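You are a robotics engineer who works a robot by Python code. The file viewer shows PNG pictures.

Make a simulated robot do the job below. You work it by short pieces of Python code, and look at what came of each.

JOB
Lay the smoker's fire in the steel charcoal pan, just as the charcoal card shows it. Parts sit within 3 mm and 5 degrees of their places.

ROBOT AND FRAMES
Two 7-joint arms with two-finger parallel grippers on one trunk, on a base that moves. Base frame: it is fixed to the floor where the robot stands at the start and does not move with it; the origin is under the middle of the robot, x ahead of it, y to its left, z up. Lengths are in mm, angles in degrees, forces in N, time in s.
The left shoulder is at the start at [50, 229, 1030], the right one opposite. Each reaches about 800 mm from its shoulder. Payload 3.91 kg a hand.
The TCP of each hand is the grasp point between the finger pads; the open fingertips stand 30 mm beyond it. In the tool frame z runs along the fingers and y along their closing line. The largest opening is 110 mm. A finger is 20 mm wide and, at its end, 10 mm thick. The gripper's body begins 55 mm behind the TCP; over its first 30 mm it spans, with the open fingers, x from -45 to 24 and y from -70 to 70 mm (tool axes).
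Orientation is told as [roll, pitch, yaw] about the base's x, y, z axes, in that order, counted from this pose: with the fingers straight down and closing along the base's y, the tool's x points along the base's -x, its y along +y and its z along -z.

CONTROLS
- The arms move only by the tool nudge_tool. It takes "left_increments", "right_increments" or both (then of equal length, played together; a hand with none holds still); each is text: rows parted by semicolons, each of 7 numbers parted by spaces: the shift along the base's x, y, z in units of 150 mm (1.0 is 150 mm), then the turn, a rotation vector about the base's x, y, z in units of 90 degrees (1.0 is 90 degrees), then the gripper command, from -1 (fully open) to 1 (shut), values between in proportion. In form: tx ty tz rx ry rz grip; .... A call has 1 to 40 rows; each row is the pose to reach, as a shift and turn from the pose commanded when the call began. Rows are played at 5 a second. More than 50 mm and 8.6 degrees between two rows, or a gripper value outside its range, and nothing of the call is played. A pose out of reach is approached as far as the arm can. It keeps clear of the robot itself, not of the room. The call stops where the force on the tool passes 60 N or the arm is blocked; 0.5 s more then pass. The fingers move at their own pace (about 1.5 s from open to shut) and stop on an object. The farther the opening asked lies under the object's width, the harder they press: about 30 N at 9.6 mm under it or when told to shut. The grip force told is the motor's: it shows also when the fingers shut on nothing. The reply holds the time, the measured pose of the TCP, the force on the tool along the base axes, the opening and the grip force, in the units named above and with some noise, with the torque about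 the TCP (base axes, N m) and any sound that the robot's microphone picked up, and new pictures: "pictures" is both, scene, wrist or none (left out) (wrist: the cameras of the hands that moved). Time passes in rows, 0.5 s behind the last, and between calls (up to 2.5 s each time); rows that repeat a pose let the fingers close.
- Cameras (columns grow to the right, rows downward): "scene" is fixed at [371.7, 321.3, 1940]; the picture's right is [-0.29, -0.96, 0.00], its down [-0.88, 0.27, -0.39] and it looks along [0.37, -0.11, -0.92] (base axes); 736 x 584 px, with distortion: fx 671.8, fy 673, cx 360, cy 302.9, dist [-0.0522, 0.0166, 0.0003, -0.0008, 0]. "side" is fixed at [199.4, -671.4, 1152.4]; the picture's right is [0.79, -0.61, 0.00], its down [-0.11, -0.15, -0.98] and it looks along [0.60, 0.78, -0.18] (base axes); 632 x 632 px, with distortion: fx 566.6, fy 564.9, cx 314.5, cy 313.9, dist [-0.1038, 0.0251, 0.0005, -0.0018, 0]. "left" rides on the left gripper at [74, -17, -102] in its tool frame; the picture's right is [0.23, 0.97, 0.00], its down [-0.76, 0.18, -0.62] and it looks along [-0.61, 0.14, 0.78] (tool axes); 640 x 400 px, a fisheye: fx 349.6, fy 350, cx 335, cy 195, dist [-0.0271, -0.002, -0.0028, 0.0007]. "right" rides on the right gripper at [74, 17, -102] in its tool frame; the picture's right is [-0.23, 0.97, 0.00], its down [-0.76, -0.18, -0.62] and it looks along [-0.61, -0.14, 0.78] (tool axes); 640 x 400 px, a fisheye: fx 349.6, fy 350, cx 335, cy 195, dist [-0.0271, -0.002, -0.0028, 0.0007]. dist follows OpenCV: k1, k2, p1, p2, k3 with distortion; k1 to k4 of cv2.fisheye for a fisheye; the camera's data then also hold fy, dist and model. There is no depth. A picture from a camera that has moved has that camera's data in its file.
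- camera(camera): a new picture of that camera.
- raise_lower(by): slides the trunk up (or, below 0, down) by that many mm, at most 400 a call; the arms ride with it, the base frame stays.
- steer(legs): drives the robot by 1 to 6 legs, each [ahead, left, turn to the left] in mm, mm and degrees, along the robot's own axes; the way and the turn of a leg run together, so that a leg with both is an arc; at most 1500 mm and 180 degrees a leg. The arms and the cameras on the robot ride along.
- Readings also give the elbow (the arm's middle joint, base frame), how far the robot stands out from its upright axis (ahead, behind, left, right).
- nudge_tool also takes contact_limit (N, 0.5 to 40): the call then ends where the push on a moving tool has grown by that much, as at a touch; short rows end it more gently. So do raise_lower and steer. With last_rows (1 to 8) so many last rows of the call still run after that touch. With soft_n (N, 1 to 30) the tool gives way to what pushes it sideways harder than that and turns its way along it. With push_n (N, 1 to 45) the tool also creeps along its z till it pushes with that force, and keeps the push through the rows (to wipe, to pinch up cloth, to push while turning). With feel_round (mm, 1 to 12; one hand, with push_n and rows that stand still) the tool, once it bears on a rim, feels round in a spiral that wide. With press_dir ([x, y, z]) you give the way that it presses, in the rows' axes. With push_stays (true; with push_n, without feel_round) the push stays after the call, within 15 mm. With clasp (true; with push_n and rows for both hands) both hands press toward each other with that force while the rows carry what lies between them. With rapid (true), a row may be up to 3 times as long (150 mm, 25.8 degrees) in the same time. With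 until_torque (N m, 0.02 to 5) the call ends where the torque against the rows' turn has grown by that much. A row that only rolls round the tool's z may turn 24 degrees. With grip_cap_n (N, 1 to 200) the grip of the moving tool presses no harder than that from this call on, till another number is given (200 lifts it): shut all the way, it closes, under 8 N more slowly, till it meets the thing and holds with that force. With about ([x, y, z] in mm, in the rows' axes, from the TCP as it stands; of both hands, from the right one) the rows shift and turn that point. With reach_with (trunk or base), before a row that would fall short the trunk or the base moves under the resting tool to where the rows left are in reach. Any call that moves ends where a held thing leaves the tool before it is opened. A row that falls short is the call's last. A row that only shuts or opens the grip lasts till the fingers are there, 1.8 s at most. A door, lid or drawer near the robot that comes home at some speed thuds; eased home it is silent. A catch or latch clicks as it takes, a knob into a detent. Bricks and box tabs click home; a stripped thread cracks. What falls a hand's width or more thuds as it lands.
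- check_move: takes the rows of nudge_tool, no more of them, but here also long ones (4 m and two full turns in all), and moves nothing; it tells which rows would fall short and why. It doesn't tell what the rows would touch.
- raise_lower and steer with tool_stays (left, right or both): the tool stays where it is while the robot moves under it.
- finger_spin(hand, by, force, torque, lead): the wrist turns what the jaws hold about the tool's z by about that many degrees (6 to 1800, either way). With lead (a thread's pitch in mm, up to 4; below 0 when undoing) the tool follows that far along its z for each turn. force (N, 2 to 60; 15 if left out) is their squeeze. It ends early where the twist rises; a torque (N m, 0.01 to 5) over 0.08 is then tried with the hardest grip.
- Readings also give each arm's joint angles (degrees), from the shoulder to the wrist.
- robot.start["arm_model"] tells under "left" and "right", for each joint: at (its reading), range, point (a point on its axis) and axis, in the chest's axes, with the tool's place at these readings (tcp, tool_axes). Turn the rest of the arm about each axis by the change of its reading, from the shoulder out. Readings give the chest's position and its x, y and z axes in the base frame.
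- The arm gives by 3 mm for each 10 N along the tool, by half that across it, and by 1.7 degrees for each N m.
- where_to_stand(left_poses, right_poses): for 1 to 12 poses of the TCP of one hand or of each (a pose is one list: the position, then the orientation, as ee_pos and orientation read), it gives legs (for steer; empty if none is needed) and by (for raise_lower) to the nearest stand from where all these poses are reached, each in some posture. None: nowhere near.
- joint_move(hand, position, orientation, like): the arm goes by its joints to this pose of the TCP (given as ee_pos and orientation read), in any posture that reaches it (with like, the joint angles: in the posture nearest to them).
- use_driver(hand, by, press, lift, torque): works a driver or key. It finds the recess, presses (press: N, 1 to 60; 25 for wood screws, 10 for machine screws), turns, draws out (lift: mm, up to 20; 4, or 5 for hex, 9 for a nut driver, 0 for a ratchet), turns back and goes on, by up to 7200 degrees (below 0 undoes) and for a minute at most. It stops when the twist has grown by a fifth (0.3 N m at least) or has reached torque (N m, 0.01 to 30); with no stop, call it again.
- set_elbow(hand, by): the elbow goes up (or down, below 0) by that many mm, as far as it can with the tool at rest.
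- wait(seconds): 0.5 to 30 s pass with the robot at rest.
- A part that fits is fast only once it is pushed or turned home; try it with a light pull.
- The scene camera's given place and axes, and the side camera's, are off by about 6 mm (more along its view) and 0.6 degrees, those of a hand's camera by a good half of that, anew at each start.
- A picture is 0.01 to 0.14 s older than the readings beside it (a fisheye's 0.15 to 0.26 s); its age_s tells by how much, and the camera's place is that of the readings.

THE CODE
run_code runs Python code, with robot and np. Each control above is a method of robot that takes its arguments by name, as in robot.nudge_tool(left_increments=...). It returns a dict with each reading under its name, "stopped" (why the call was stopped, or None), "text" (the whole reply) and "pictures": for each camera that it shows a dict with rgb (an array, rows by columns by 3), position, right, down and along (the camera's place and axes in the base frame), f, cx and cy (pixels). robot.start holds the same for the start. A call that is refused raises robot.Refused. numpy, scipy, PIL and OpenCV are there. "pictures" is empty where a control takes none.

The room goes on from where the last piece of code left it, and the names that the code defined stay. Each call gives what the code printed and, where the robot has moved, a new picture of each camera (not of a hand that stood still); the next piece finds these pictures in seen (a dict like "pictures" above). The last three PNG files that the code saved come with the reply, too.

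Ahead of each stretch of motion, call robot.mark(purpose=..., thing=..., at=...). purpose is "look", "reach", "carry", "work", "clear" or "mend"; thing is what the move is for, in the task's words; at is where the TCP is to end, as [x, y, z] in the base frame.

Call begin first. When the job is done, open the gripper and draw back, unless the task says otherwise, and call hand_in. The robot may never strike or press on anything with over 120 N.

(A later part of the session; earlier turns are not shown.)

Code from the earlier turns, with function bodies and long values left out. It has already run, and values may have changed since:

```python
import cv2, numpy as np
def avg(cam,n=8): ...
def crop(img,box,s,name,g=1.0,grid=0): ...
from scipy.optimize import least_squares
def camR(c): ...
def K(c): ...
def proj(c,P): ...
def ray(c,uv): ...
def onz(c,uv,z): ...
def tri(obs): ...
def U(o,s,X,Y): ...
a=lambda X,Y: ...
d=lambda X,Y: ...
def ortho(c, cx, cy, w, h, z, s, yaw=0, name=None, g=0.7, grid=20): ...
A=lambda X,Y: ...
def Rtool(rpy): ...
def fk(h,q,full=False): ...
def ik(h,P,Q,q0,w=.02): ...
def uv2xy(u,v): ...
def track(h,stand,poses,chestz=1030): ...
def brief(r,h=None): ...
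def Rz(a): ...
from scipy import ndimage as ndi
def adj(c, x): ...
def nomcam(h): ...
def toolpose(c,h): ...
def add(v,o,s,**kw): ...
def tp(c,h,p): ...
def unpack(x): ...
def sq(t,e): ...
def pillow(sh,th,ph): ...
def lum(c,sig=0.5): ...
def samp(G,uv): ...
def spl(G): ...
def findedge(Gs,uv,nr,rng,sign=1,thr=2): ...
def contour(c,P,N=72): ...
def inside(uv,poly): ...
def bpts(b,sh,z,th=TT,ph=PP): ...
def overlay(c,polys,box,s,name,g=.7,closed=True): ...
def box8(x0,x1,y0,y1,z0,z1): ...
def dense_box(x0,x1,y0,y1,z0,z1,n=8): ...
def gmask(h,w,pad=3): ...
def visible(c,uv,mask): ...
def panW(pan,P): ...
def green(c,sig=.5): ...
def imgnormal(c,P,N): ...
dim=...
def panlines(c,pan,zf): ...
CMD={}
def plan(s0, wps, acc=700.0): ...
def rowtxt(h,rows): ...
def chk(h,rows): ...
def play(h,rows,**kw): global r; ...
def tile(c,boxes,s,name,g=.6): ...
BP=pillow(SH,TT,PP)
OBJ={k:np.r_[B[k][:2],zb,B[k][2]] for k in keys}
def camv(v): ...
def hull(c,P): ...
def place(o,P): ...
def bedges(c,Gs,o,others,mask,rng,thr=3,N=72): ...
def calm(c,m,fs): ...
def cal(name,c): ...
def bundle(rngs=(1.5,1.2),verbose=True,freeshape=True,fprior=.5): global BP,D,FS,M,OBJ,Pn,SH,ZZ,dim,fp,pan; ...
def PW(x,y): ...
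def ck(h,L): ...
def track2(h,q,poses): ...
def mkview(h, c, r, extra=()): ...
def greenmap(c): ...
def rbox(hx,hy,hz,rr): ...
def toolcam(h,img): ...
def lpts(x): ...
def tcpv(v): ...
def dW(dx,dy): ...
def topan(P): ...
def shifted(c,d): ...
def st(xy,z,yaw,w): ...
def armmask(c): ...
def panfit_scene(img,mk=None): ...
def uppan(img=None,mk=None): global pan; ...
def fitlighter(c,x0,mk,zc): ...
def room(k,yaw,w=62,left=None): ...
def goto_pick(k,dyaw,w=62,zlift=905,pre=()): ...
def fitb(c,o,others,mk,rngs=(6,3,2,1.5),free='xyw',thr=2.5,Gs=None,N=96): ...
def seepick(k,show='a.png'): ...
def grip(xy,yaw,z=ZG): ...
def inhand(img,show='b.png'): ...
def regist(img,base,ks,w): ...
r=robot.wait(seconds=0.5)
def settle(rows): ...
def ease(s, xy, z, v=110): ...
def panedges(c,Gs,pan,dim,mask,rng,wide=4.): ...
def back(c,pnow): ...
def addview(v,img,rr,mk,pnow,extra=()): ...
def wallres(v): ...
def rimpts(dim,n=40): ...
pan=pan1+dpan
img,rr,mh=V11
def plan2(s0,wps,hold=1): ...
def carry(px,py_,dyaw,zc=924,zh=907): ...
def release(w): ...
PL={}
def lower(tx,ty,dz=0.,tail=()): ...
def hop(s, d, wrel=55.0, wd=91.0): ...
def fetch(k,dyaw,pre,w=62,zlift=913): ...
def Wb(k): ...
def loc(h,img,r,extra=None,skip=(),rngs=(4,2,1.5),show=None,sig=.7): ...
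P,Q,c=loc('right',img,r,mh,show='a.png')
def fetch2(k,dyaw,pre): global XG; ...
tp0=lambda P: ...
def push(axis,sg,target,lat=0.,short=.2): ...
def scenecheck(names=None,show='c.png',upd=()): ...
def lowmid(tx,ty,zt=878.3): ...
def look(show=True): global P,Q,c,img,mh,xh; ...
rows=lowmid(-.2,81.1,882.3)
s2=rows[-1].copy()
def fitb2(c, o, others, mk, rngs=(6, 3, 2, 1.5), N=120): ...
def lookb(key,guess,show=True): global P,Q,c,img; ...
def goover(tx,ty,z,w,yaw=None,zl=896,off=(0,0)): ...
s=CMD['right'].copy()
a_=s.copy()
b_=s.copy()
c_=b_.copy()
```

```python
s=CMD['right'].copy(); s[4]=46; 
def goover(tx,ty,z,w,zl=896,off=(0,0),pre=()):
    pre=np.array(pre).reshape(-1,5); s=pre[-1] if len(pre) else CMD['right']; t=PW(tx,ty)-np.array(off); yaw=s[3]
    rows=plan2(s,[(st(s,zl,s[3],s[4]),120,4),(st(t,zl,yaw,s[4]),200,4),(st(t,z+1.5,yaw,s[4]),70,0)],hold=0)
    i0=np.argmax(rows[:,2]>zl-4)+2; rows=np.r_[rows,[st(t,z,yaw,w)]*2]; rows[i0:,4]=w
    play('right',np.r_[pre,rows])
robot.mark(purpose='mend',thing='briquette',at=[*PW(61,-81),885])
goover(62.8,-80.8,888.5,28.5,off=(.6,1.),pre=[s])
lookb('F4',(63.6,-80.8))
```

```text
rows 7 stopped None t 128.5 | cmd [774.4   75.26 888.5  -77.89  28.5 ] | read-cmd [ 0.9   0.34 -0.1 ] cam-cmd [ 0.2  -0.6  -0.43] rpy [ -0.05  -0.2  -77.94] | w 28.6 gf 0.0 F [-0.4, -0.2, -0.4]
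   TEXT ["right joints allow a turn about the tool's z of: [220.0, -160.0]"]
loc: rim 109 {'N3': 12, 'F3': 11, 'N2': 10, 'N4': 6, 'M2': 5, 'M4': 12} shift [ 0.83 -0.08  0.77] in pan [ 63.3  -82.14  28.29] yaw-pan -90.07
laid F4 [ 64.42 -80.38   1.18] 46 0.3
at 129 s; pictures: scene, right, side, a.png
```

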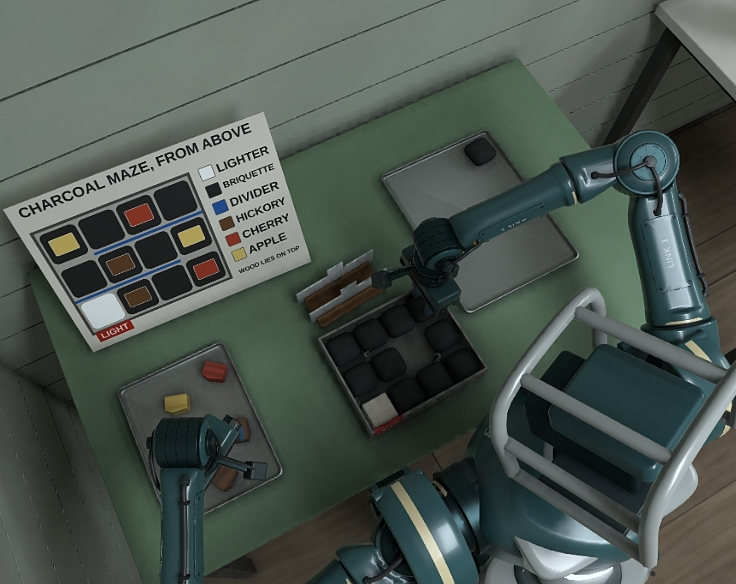

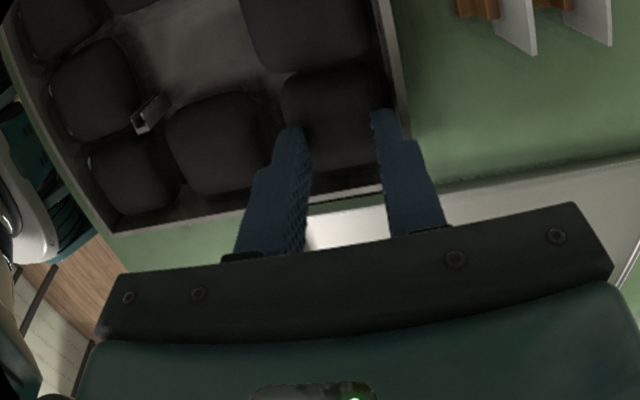

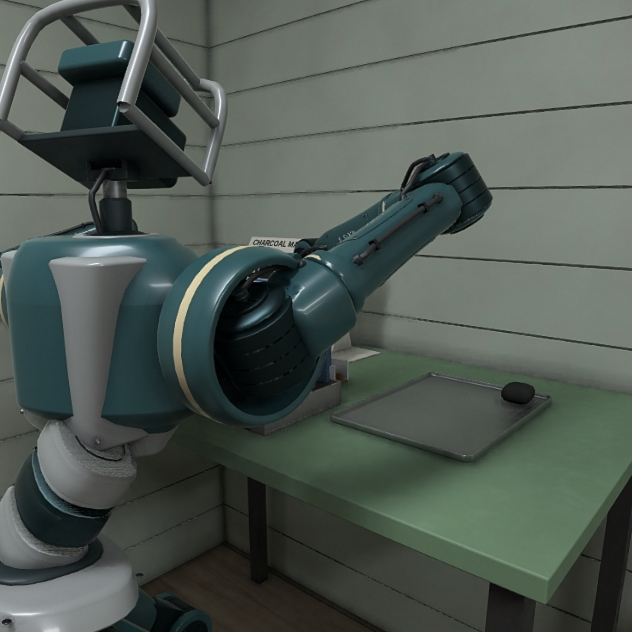

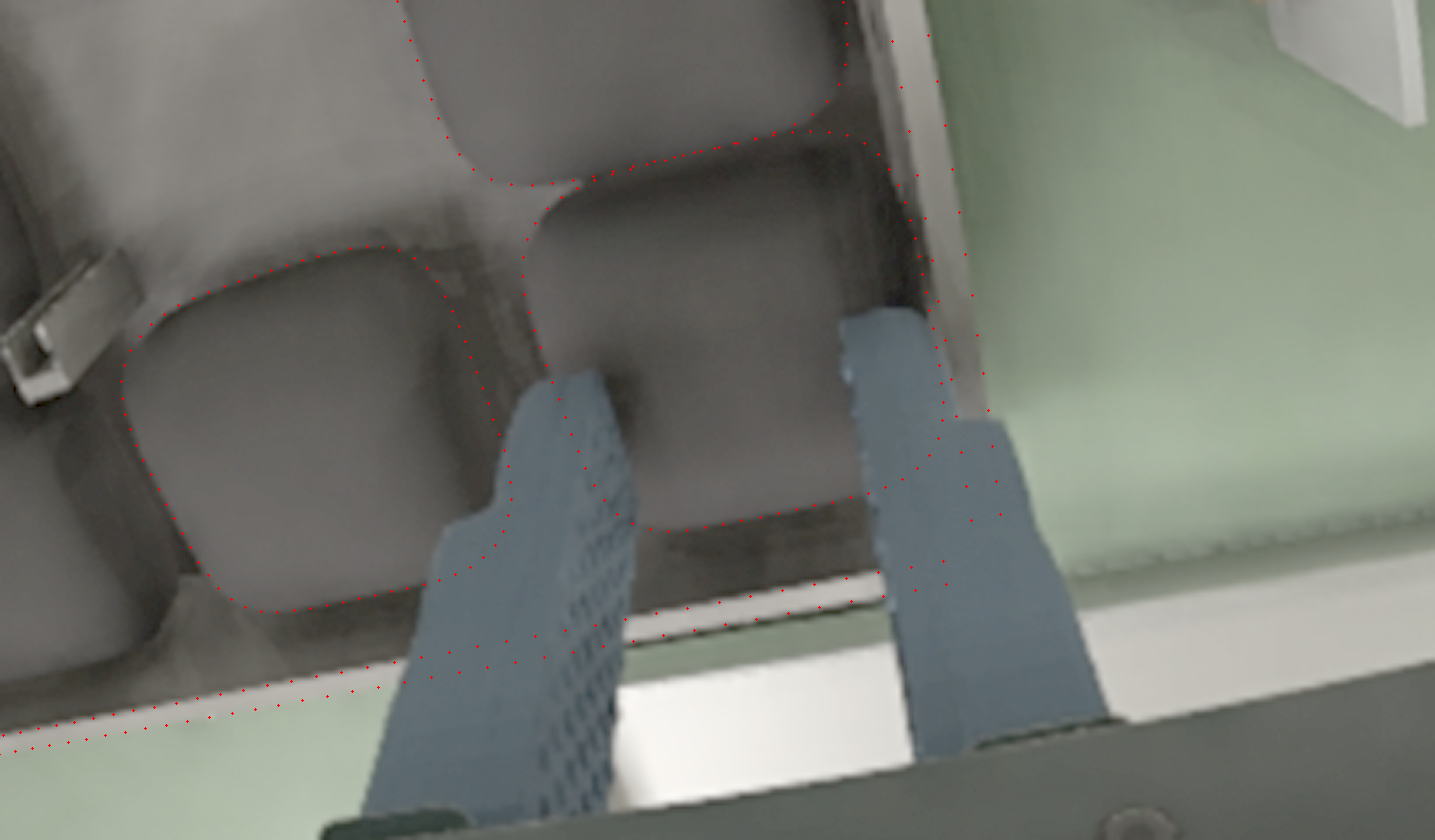

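```python
def shoulder_down(dxy,dz):
    s=CMD['right'].copy(); s[:2]+=dW(*dxy); a_=s.copy(); a_[2]-=dz*.6; s[2]-=dz
    play('right',[a_,s,s,s]); return r['right_ft_force'][2]
def drag(d,n=3):
    s=CMD['right'].copy(); rows=[st(s[:2]+dW(*d)*(i+1)/n,s[2],s[3],s[4]) for i in range(n)]
    play('right',rows+rows[-1:]*2)
f=shoulder_down((0,1.3),4.0)
if not .9<f<6: raise RuntimeError('force %.1f'%f)
drag((-3.1,0))
lookb('F4',(61,-80.6))
```

```text
rows 4 stopped None t 129.4 | cmd [774.13  76.53 884.5  -77.89  28.5 ] | read-cmd [0.17 1.87 1.2 ] cam-cmd [-0.02  1.74  1.61] rpy [  0.34  -0.16 -77.97] | w 28.6 gf 0.1 F [0.9, -0.2, 3.9]
   TEXT ["right joints allow a turn about the tool's z of: [220.0, -160.0]"]
rows 5 stopped None t 130.5 | cmd [771.1   75.88 884.5  -77.89  28.5 ] | read-cmd [2.2  0.32 2.1 ] cam-cmd [2.11 1.09 1.73] rpy [  0.43  -0.12 -78.01] | w 28.5 gf 0.9 F [1.0, 0.3, 4.4]
   TEXT ["right joints allow a turn about the tool's z of: [220.0, -170.0]"]
loc: rim 112 {'N3': 14, 'F3': 11, 'N2': 10, 'N4': 5, 'M2': 6, 'M4': 12} shift [ 0.17  0.35 -0.43] in pan [ 61.4  -79.8   25.27] yaw-pan -90.01
laid F4 [ 62.65 -80.25   0.81] 46 0.2
at 131 s; pictures: scene, side, a.png
```

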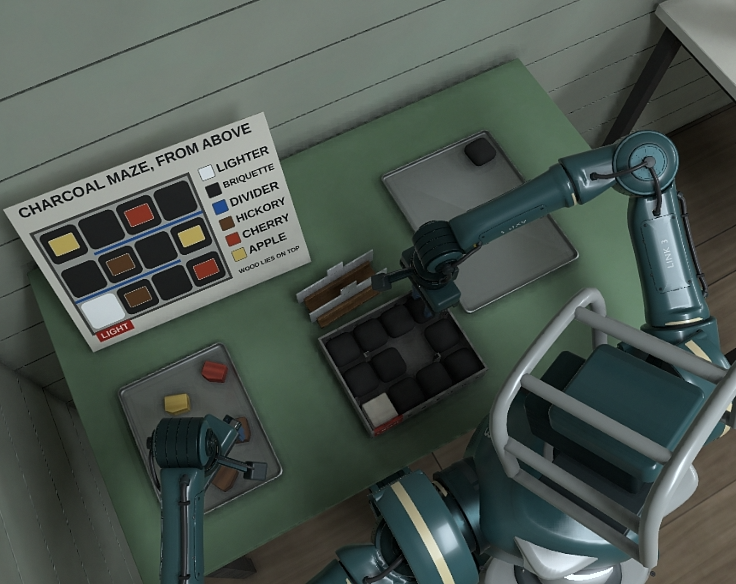

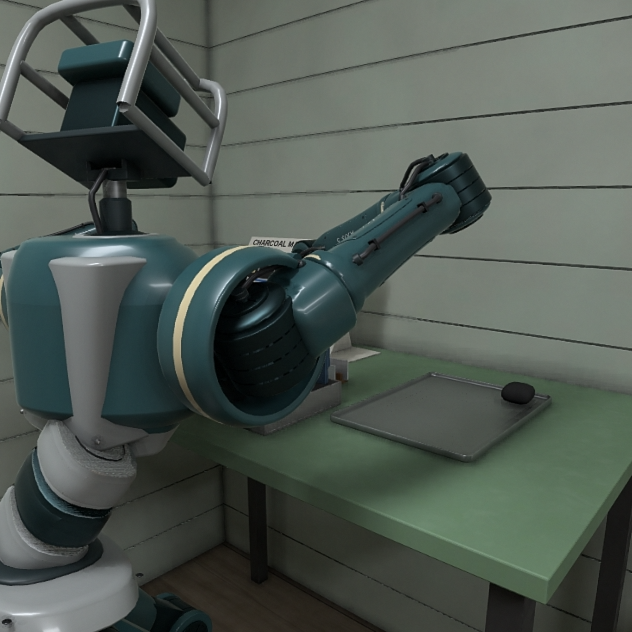

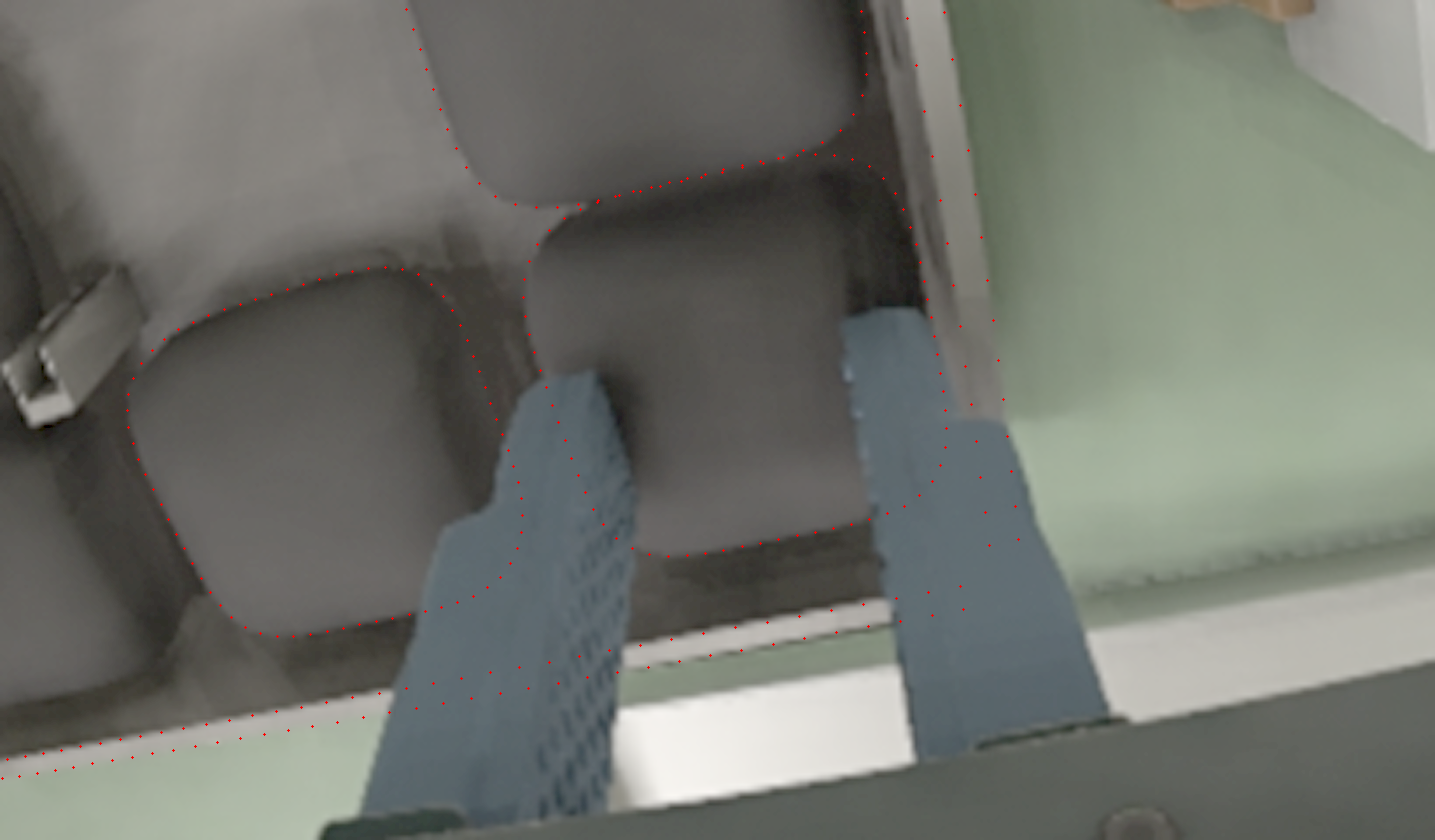

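```python
robot.mark(purpose='mend',thing='briquette',at=[770,75,884.5])
drag((-1.3,-0.4),2); lookb('F4',(61.4,-80.6))
```

```text
rows 4 stopped None t 131.4 | cmd [769.91  75.22 884.5  -77.89  28.5 ] | read-cmd [0.99 2.18 1.2 ] cam-cmd [0.96 1.71 0.92] rpy [  0.35  -0.02 -77.97] | w 28.5 gf 0.0 F [2.3, -0.2, 4.6]
   TEXT ["right joints allow a turn about the tool's z of: [220.0, -170.0]"]
loc: rim 111 {'N3': 13, 'F3': 13, 'N2': 10, 'N4': 6, 'M2': 5, 'M4': 11} shift [ 1.37 -0.65  0.44] in pan [ 60.17 -79.98  25.29] yaw-pan -90.04
laid F4 [ 61.56 -80.19   1.31] 41 0.25
at 131 s; pictures: scene, side, a.png
```

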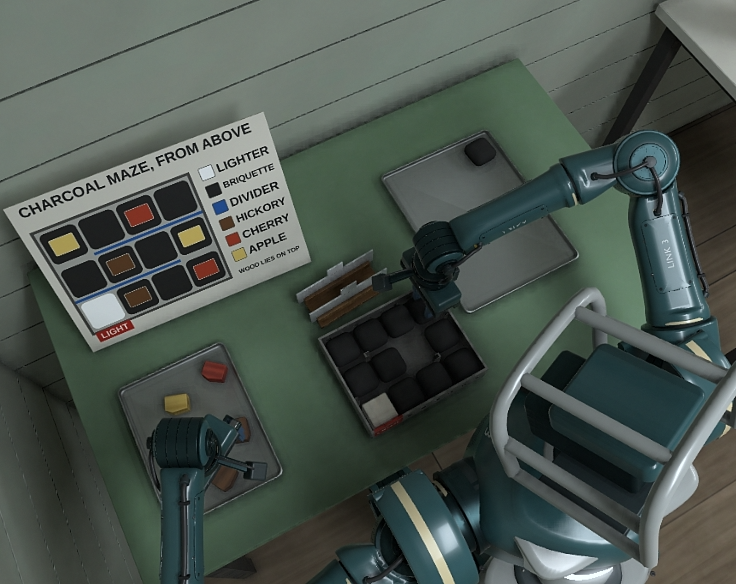

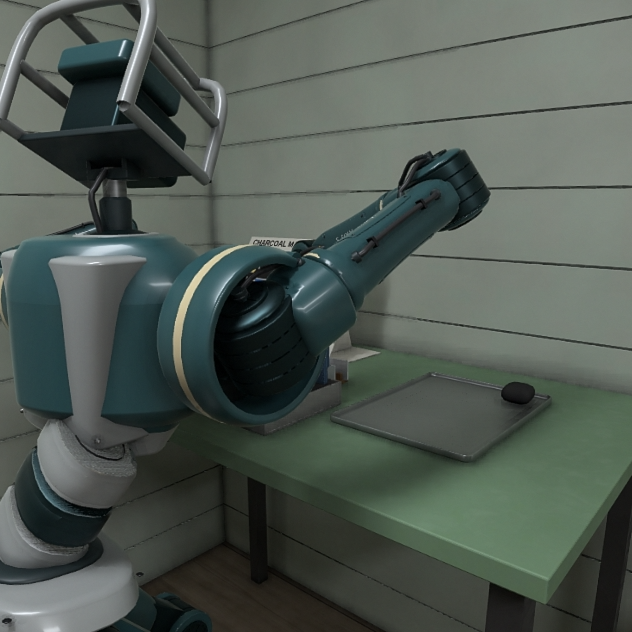

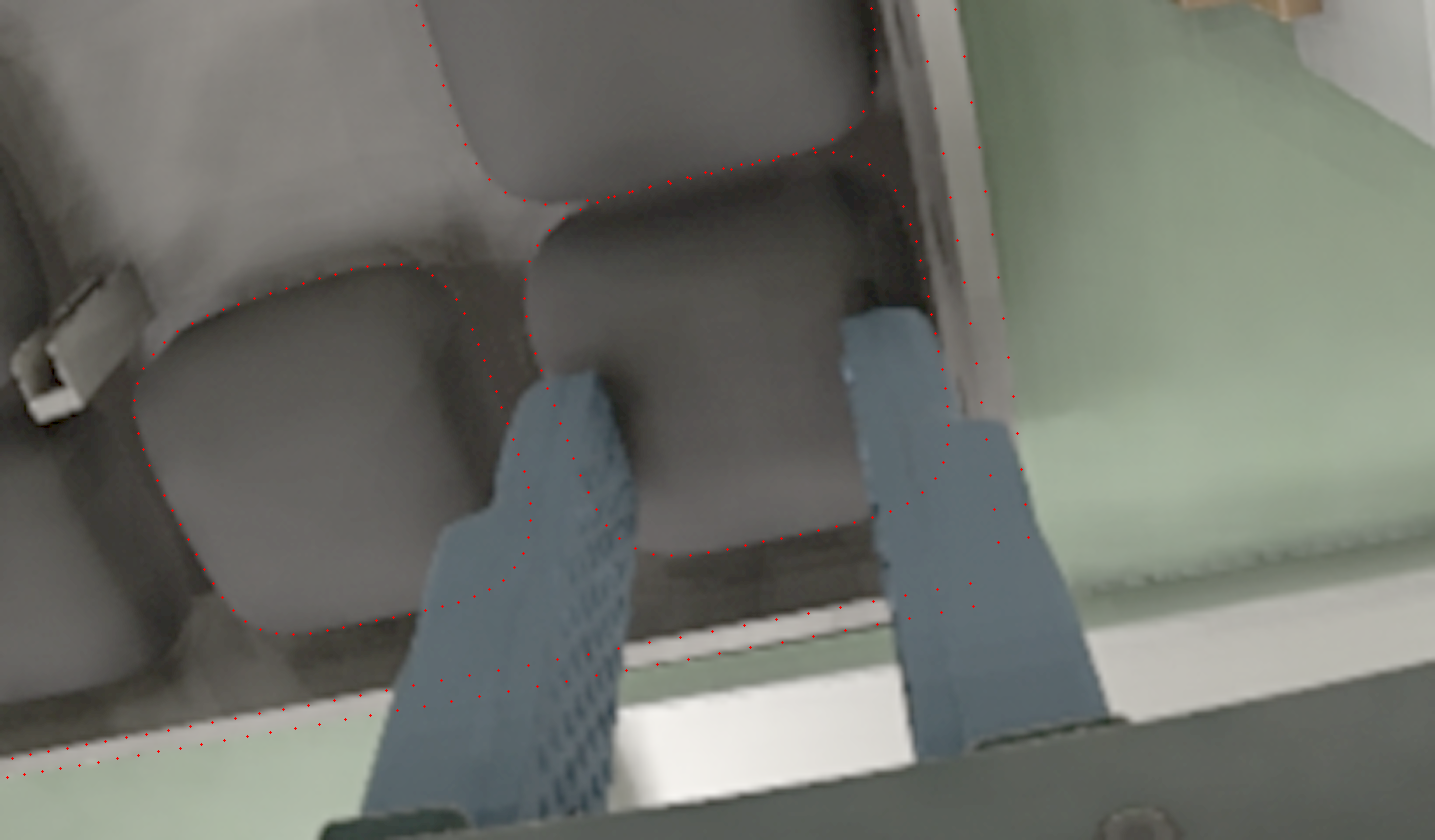

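```python
t=PW(-62.6,-82.8); robot.mark(purpose='mend',thing='briquette',at=[t[0],t[1],885])
goover(-62.6,-82.8,888.5,28.5,zl=897,off=dW(1.3,.5)); lookb('N4',(-62.6,-82.8))
```

```text
rows 8 stopped None t 133.1 | cmd [651.65  47.25 888.5  -77.89  28.5 ] | read-cmd [ 0.85 -0.95  1.6 ] cam-cmd [-0.38  0.29  1.29] rpy [  0.14  -0.02 -78.09] | w 28.3 gf 0.1 F [0.2, 0.3, 0.1]
   TEXT ["right joints allow a turn about the tool's z of: [220.0, -190.0]"]
loc: rim 88 {'N3': 5, 'M4': 10} shift [ 1.48 -0.36  0.44] in pan [-62.36 -84.33  29.67] yaw-pan -90.1
laid N4 [-62.08 -82.22   0.14] 38 0.2
at 133 s; pictures: scene, right, side, a.png
```

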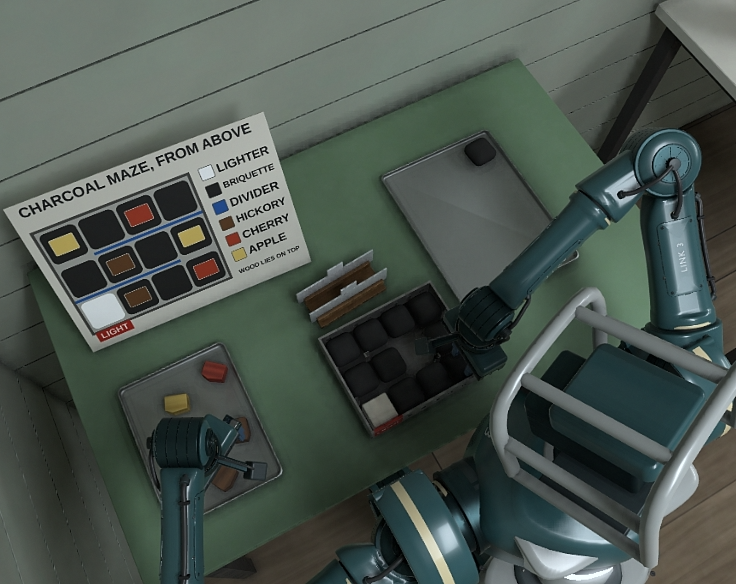

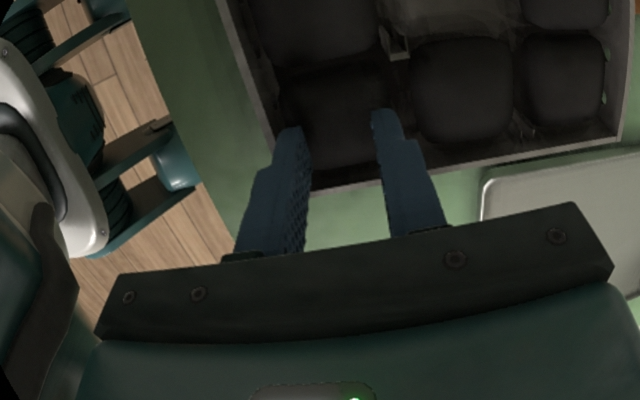

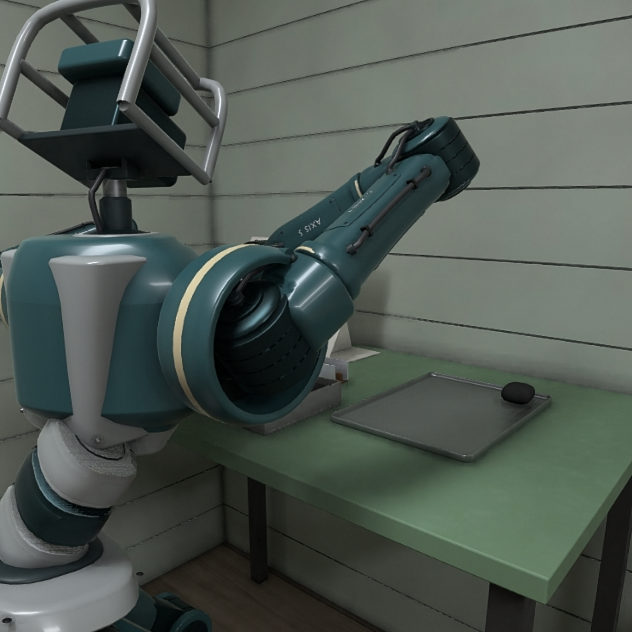

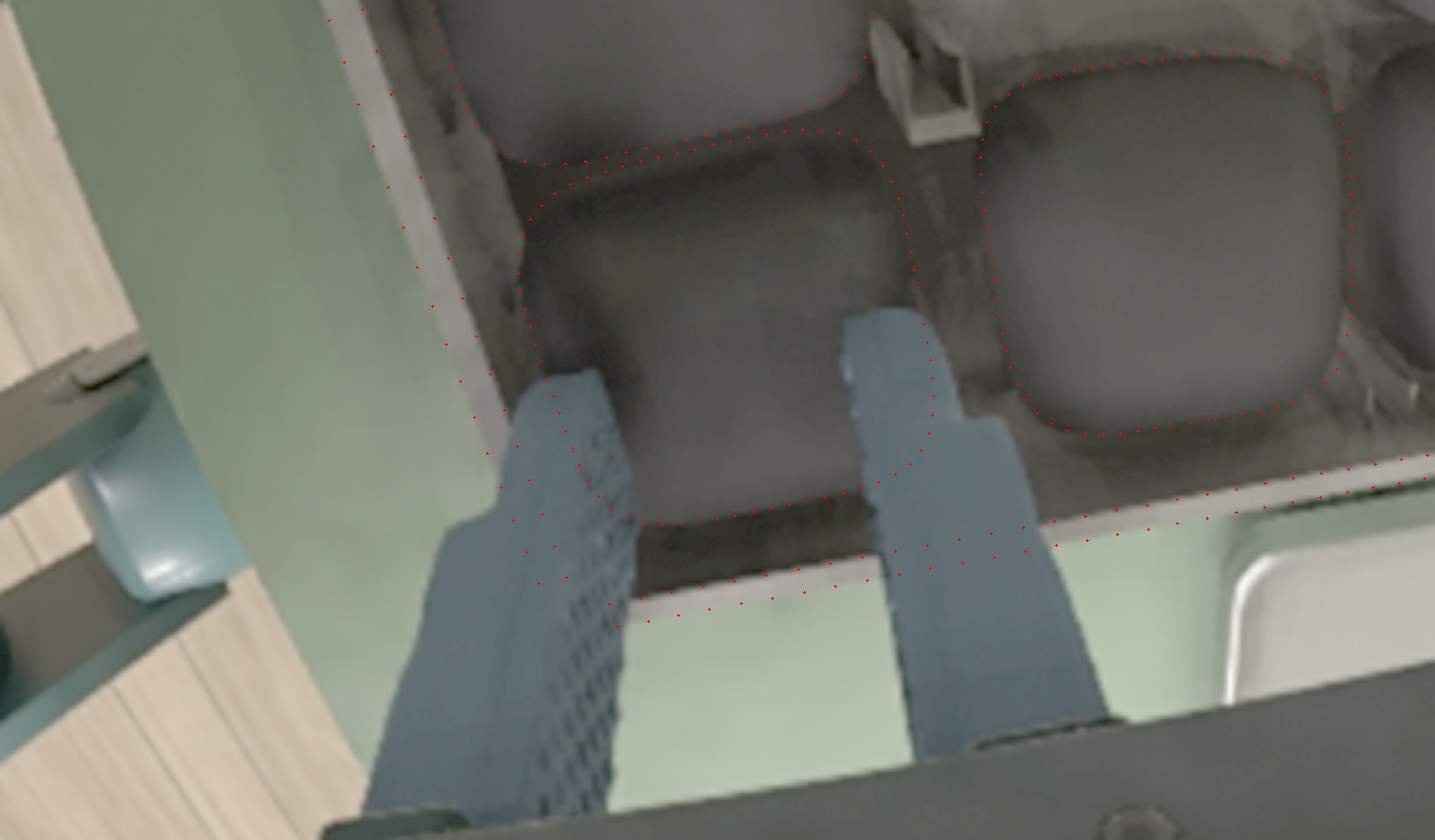

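```python
f=shoulder_down((0.3,1.5),4.2); print(f)
if 1.5<f<9: drag((2.2,1.7),2)
lookb('N4',(-61.2,-81.2))
```

```text
rows 4 stopped None t 134.0 | cmd [651.63  48.78 884.3  -77.89  28.5 ] | read-cmd [0.97 0.12 2.7 ] cam-cmd [-0.52  0.04  1.36] rpy [  0.08  -0.14 -78.  ] | w 28.3 gf 0.1 F [0.3, -1.3, 3.5]
   TEXT ["right joints allow a turn about the tool's z of: [220.0, -190.0]"]
3.5
rows 4 stopped None t 134.9 | cmd [653.42  50.9  884.3  -77.89  28.5 ] | read-cmd [-0.72  0.6   1.1 ] cam-cmd [-1.62  0.47  0.07] rpy [  0.08  -0.22 -77.97] | w 28.9 gf 0.7 F [-1.9, -1.7, 6.1]
   TEXT ["right joints allow a turn about the tool's z of: [220.0, -190.0]"]
loc: rim 94 {'N3': 8, 'F3': 6, 'M4': 7} shift [ 0.59 -0.68  0.64] in pan [-62.   -80.12  24.81] yaw-pan -89.99
laid N4 [-61.55 -80.79  -0.14] 32 0.1
at 135 s; pictures: scene, right, side, a.png
```

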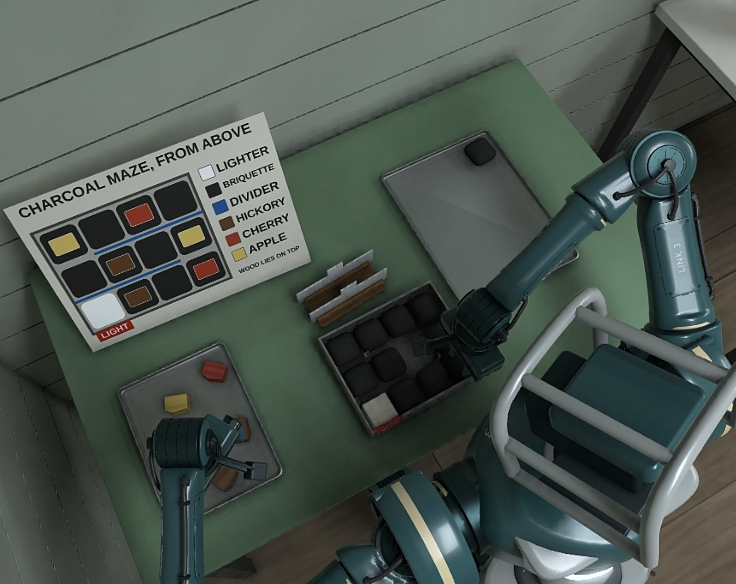

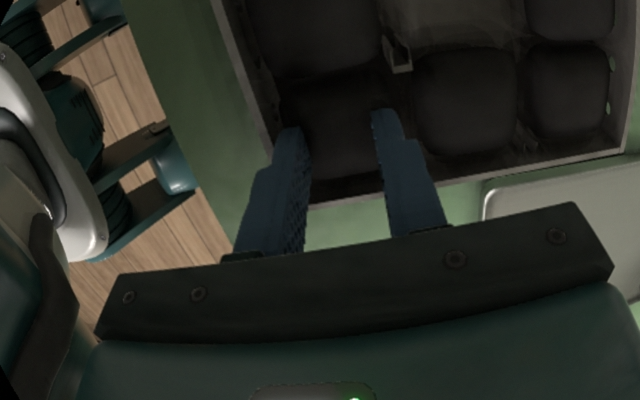

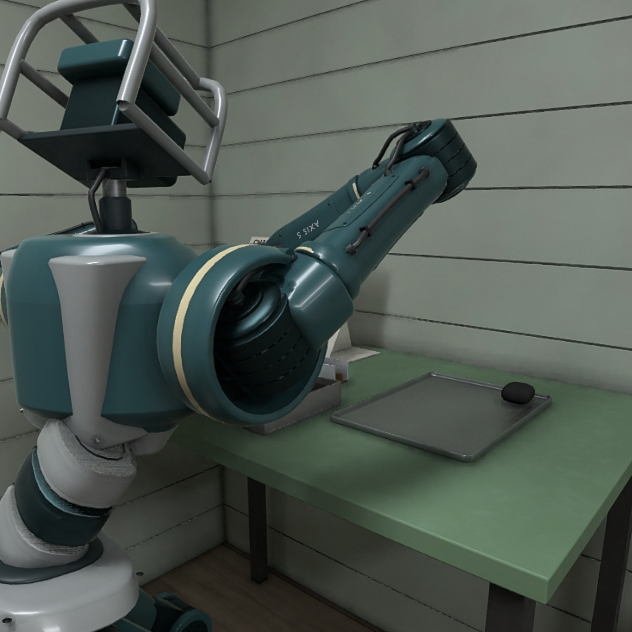

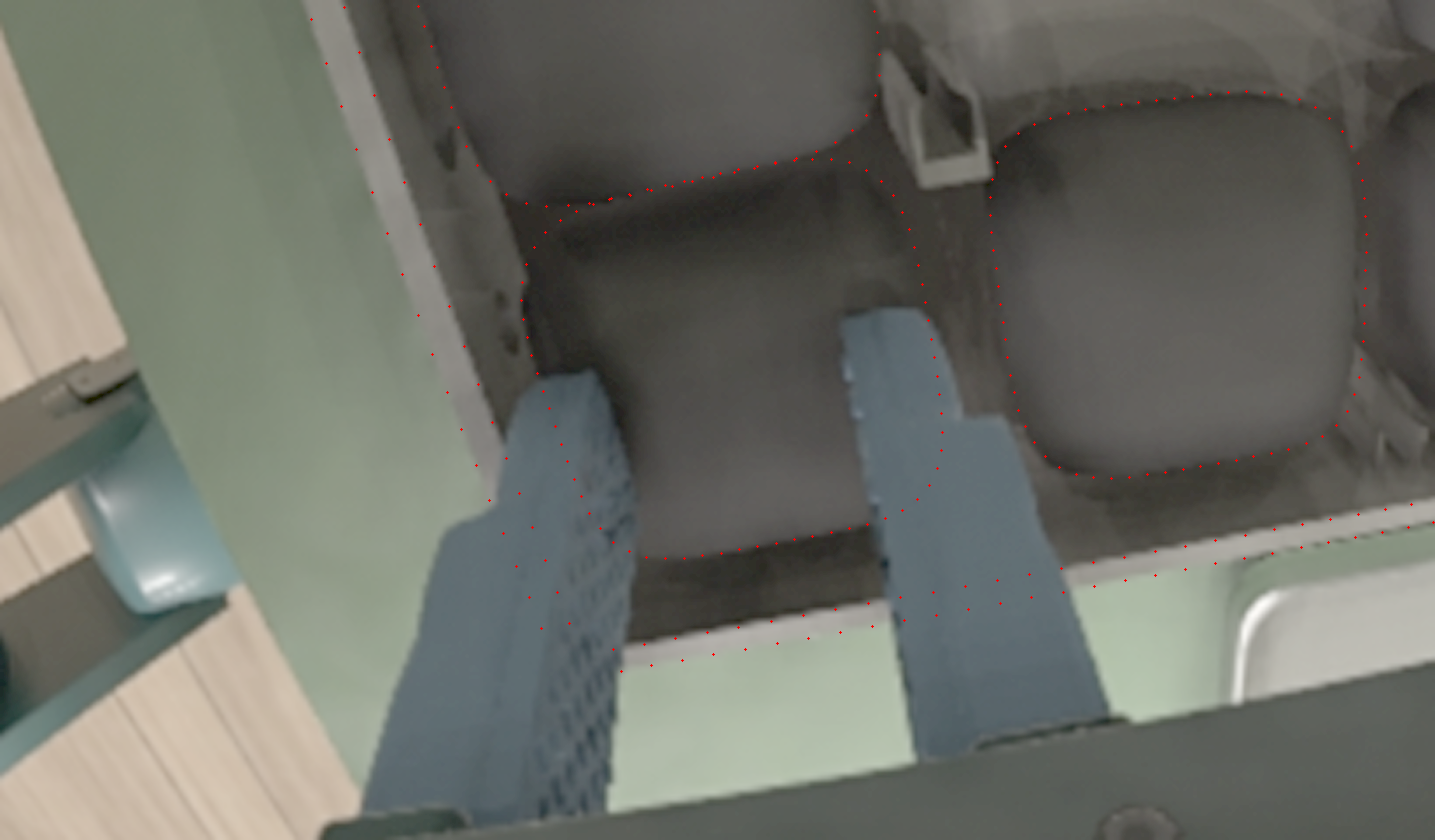

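```python
print(OBJ['c'])
fetch2('c',-90,[]); print(XG)
scenecheck()
```

```text
[1055.75 -142.74  838.88   15.38]
rows 16 stopped None t 138.6 | cmd [1055.25 -143.54  865.8   -74.62   45.  ] | read-cmd [0.85 2.24 0.4 ] cam-cmd [-0.58  2.14  0.95] rpy [  0.01  -0.04 -74.98] | w 50.1 gf 15.4 F [-0.1, 0.8, 0.7]
   TEXT ["right joints allow a turn about the tool's z of: [250.0, -100.0]"]
in hand [-0.11 -0.08 26.81 -1.05  0.11 -0.  ] 85 0.2
[-0.11 -0.08 26.81 -1.05  0.11 -0.  ]
pan [696.66 142.09 860.72  12.12] change [ 0.   -0.01  0.    0.01] n 271
 scene F2 [60.91 27.44] yaw 0.1 54 0.12
 scene F4 [ 59.28 -80.89] yaw -0.2 51 0.2
 scene N3 [-61.02 -27.46] yaw 0.1 30 0.1
 scene F3 [ 60.89 -26.96] yaw -0.3 54 0.11
 scene F1 [61.36 82.33] yaw 1.2 41 0.23
 scene N2 [-61.15  27.62] yaw 0.5 28 0.1
 scene N4 [-61.99 -81.45] yaw -0.4 32 0.09
 scene M2 [-1.01 26.41] yaw 0.0 77 0.1
 scene M4 [ -0.25 -80.86] yaw -0.1 78 0.1
 scene M1 [-0.73 80.44] yaw 0.2 52 0.21
at 139 s; pictures: scene, right, side, c.png
```

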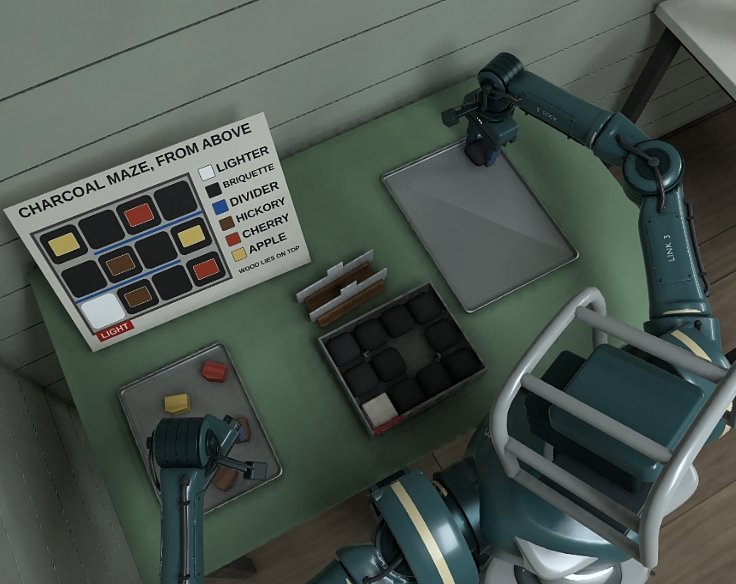

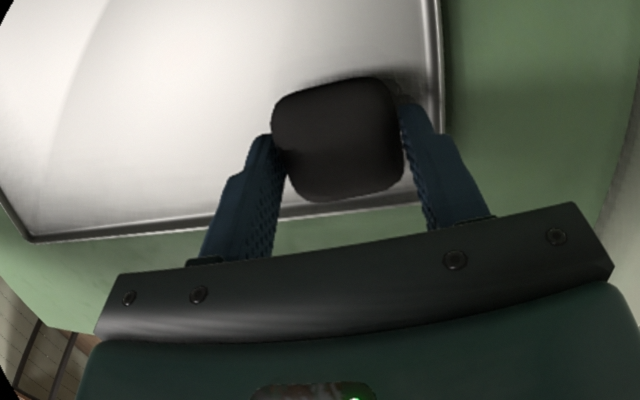

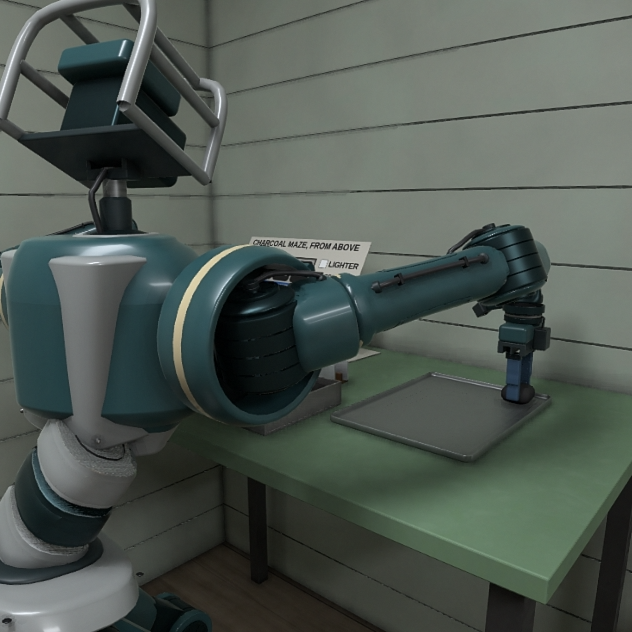

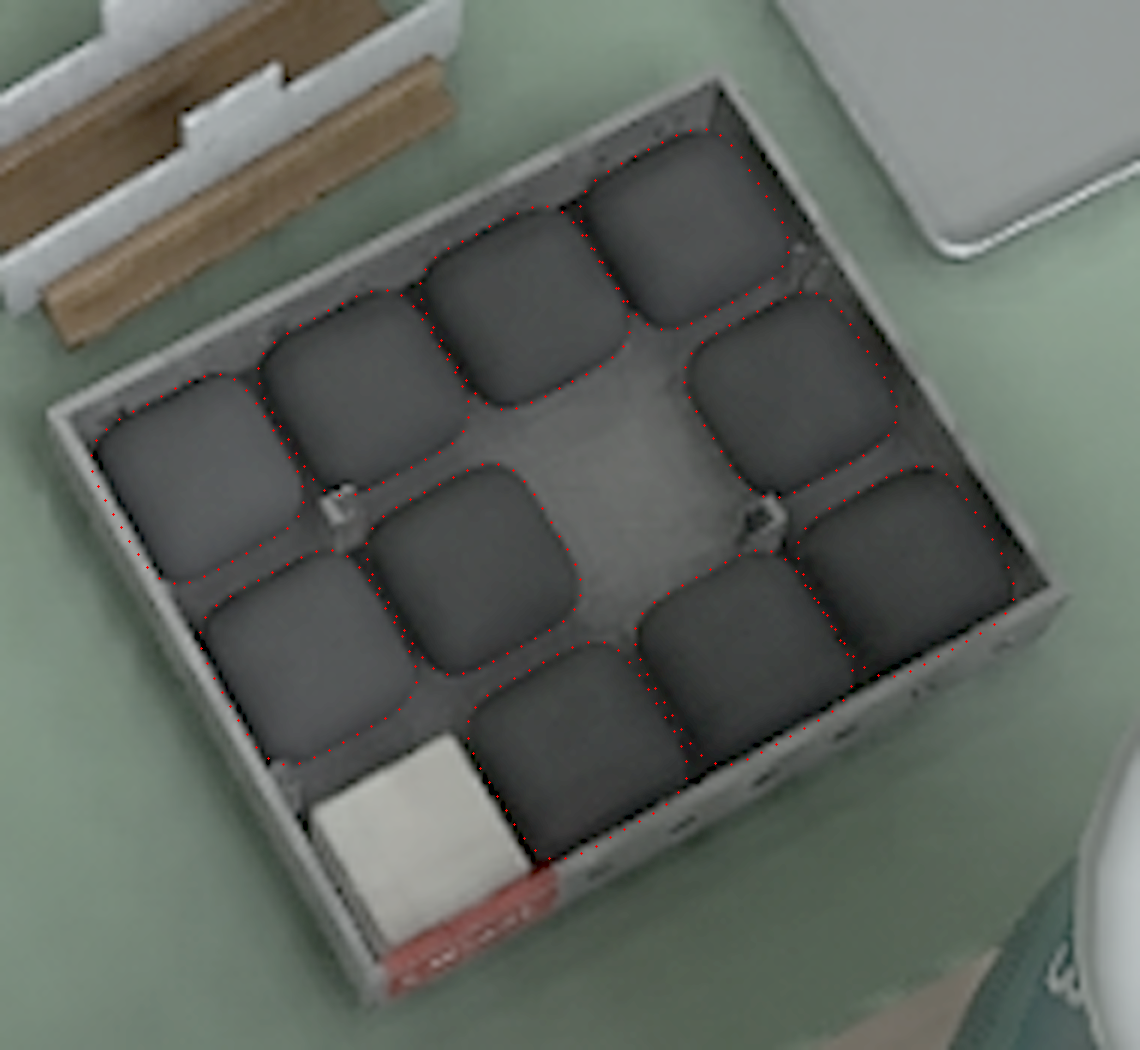

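```python
PL['F4']=[59.4,-80.8,0]; PL['N4']=[-61.8,-81.2,0]; PL['M4']=[0,-80.8,0]; PL['M1']=[-.7,81.1,0.2]
carry(0,-27,-90-0.6); look()
```

```text
rows 16 stopped None t 141.9 | cmd [702.32 115.69 907.   -78.48  45.  ] | read-cmd [-0.22  0.91 -1.3 ] cam-cmd [-1.6   0.97 -0.24] rpy [  0.18   0.14 -78.73] | w 50.1 gf 14.6 F [0.5, 0.2, -0.6]
   TEXT ["right joints allow a turn about the tool's z of: [210.0, -180.0]"]
loc: rim 79 {'F2': 8, 'F4': 10, 'F3': 19, 'N2': 5, 'M2': 19} shift [ 1.37 -1.36  1.77] in pan [  0.36 -27.5   47.29] yaw-pan -90.83
briquette [  0.34 -27.58  20.48]
at 142 s; pictures: scene, right, side, a.png
```

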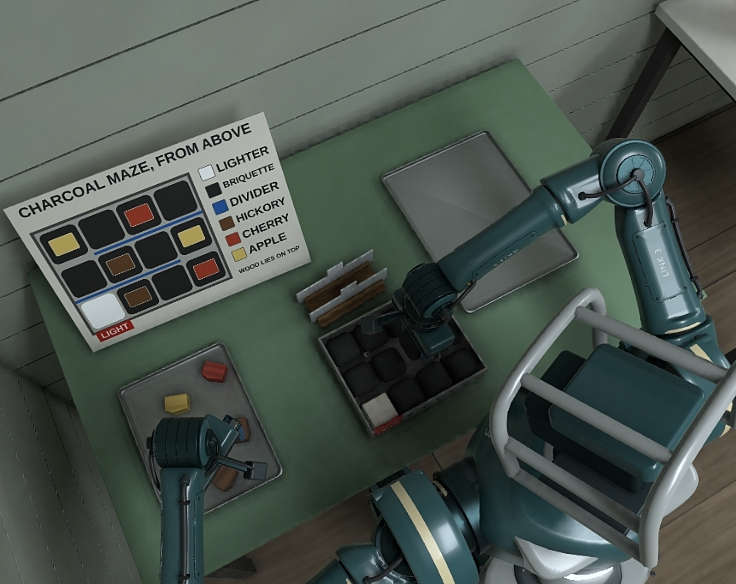

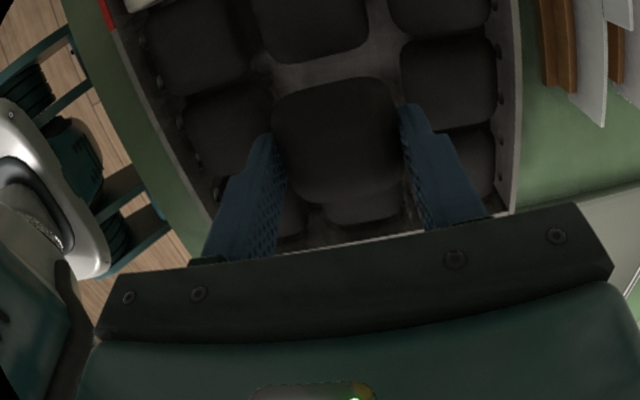

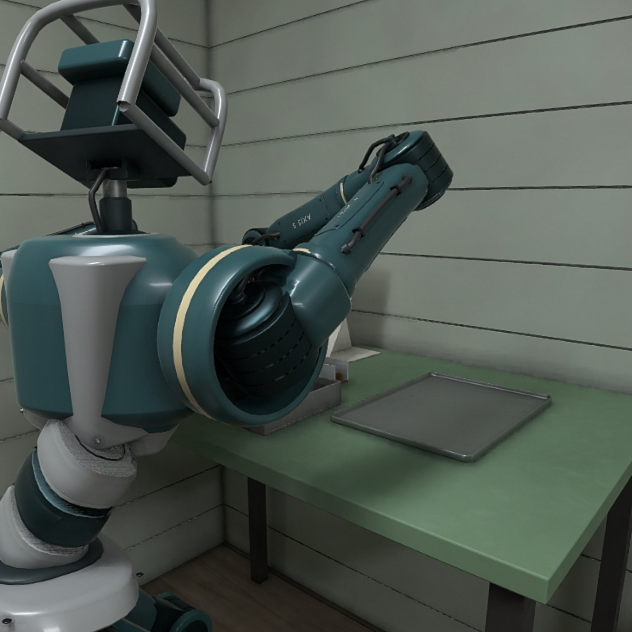

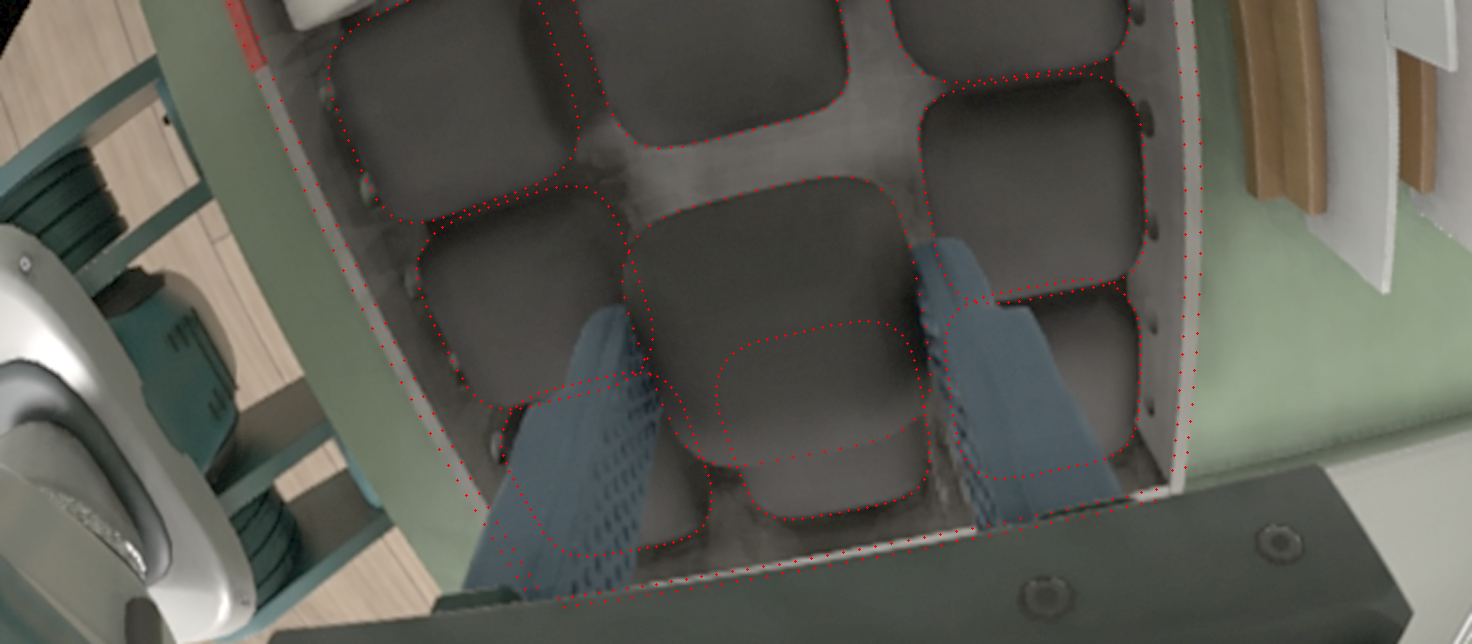

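```python
rows=lowmid(0,-27.1,882.3); e=rows[-1].copy(); e2=e.copy(); e2[4]=54.2
play('right',np.r_[rows,[e,e2,e2,e2]]); lookb('M3',(0,-27))
```

```text
rows 8 stopped None t 143.6 | cmd [701.89 116.08 881.3  -78.48  54.2 ] | read-cmd [-0.79  0.72 -0.9 ] cam-cmd [-1.18  0.36 -0.38] rpy [  0.18   0.02 -78.69] | w 54.2 gf 0.1 F [-0.1, -0.1, -0.9]
   TEXT ["right joints allow a turn about the tool's z of: [210.0, -180.0]"]
loc: rim 68 {'F2': 7, 'F4': 7, 'N2': 6, 'M4': 6} shift [ 1.29  0.06 -0.39] in pan [  0.08 -26.    19.56] yaw-pan -90.81
laid M3 [  0.46 -25.4   -1.82] 75 0.29
at 144 s; pictures: scene, right, side, a.png
```

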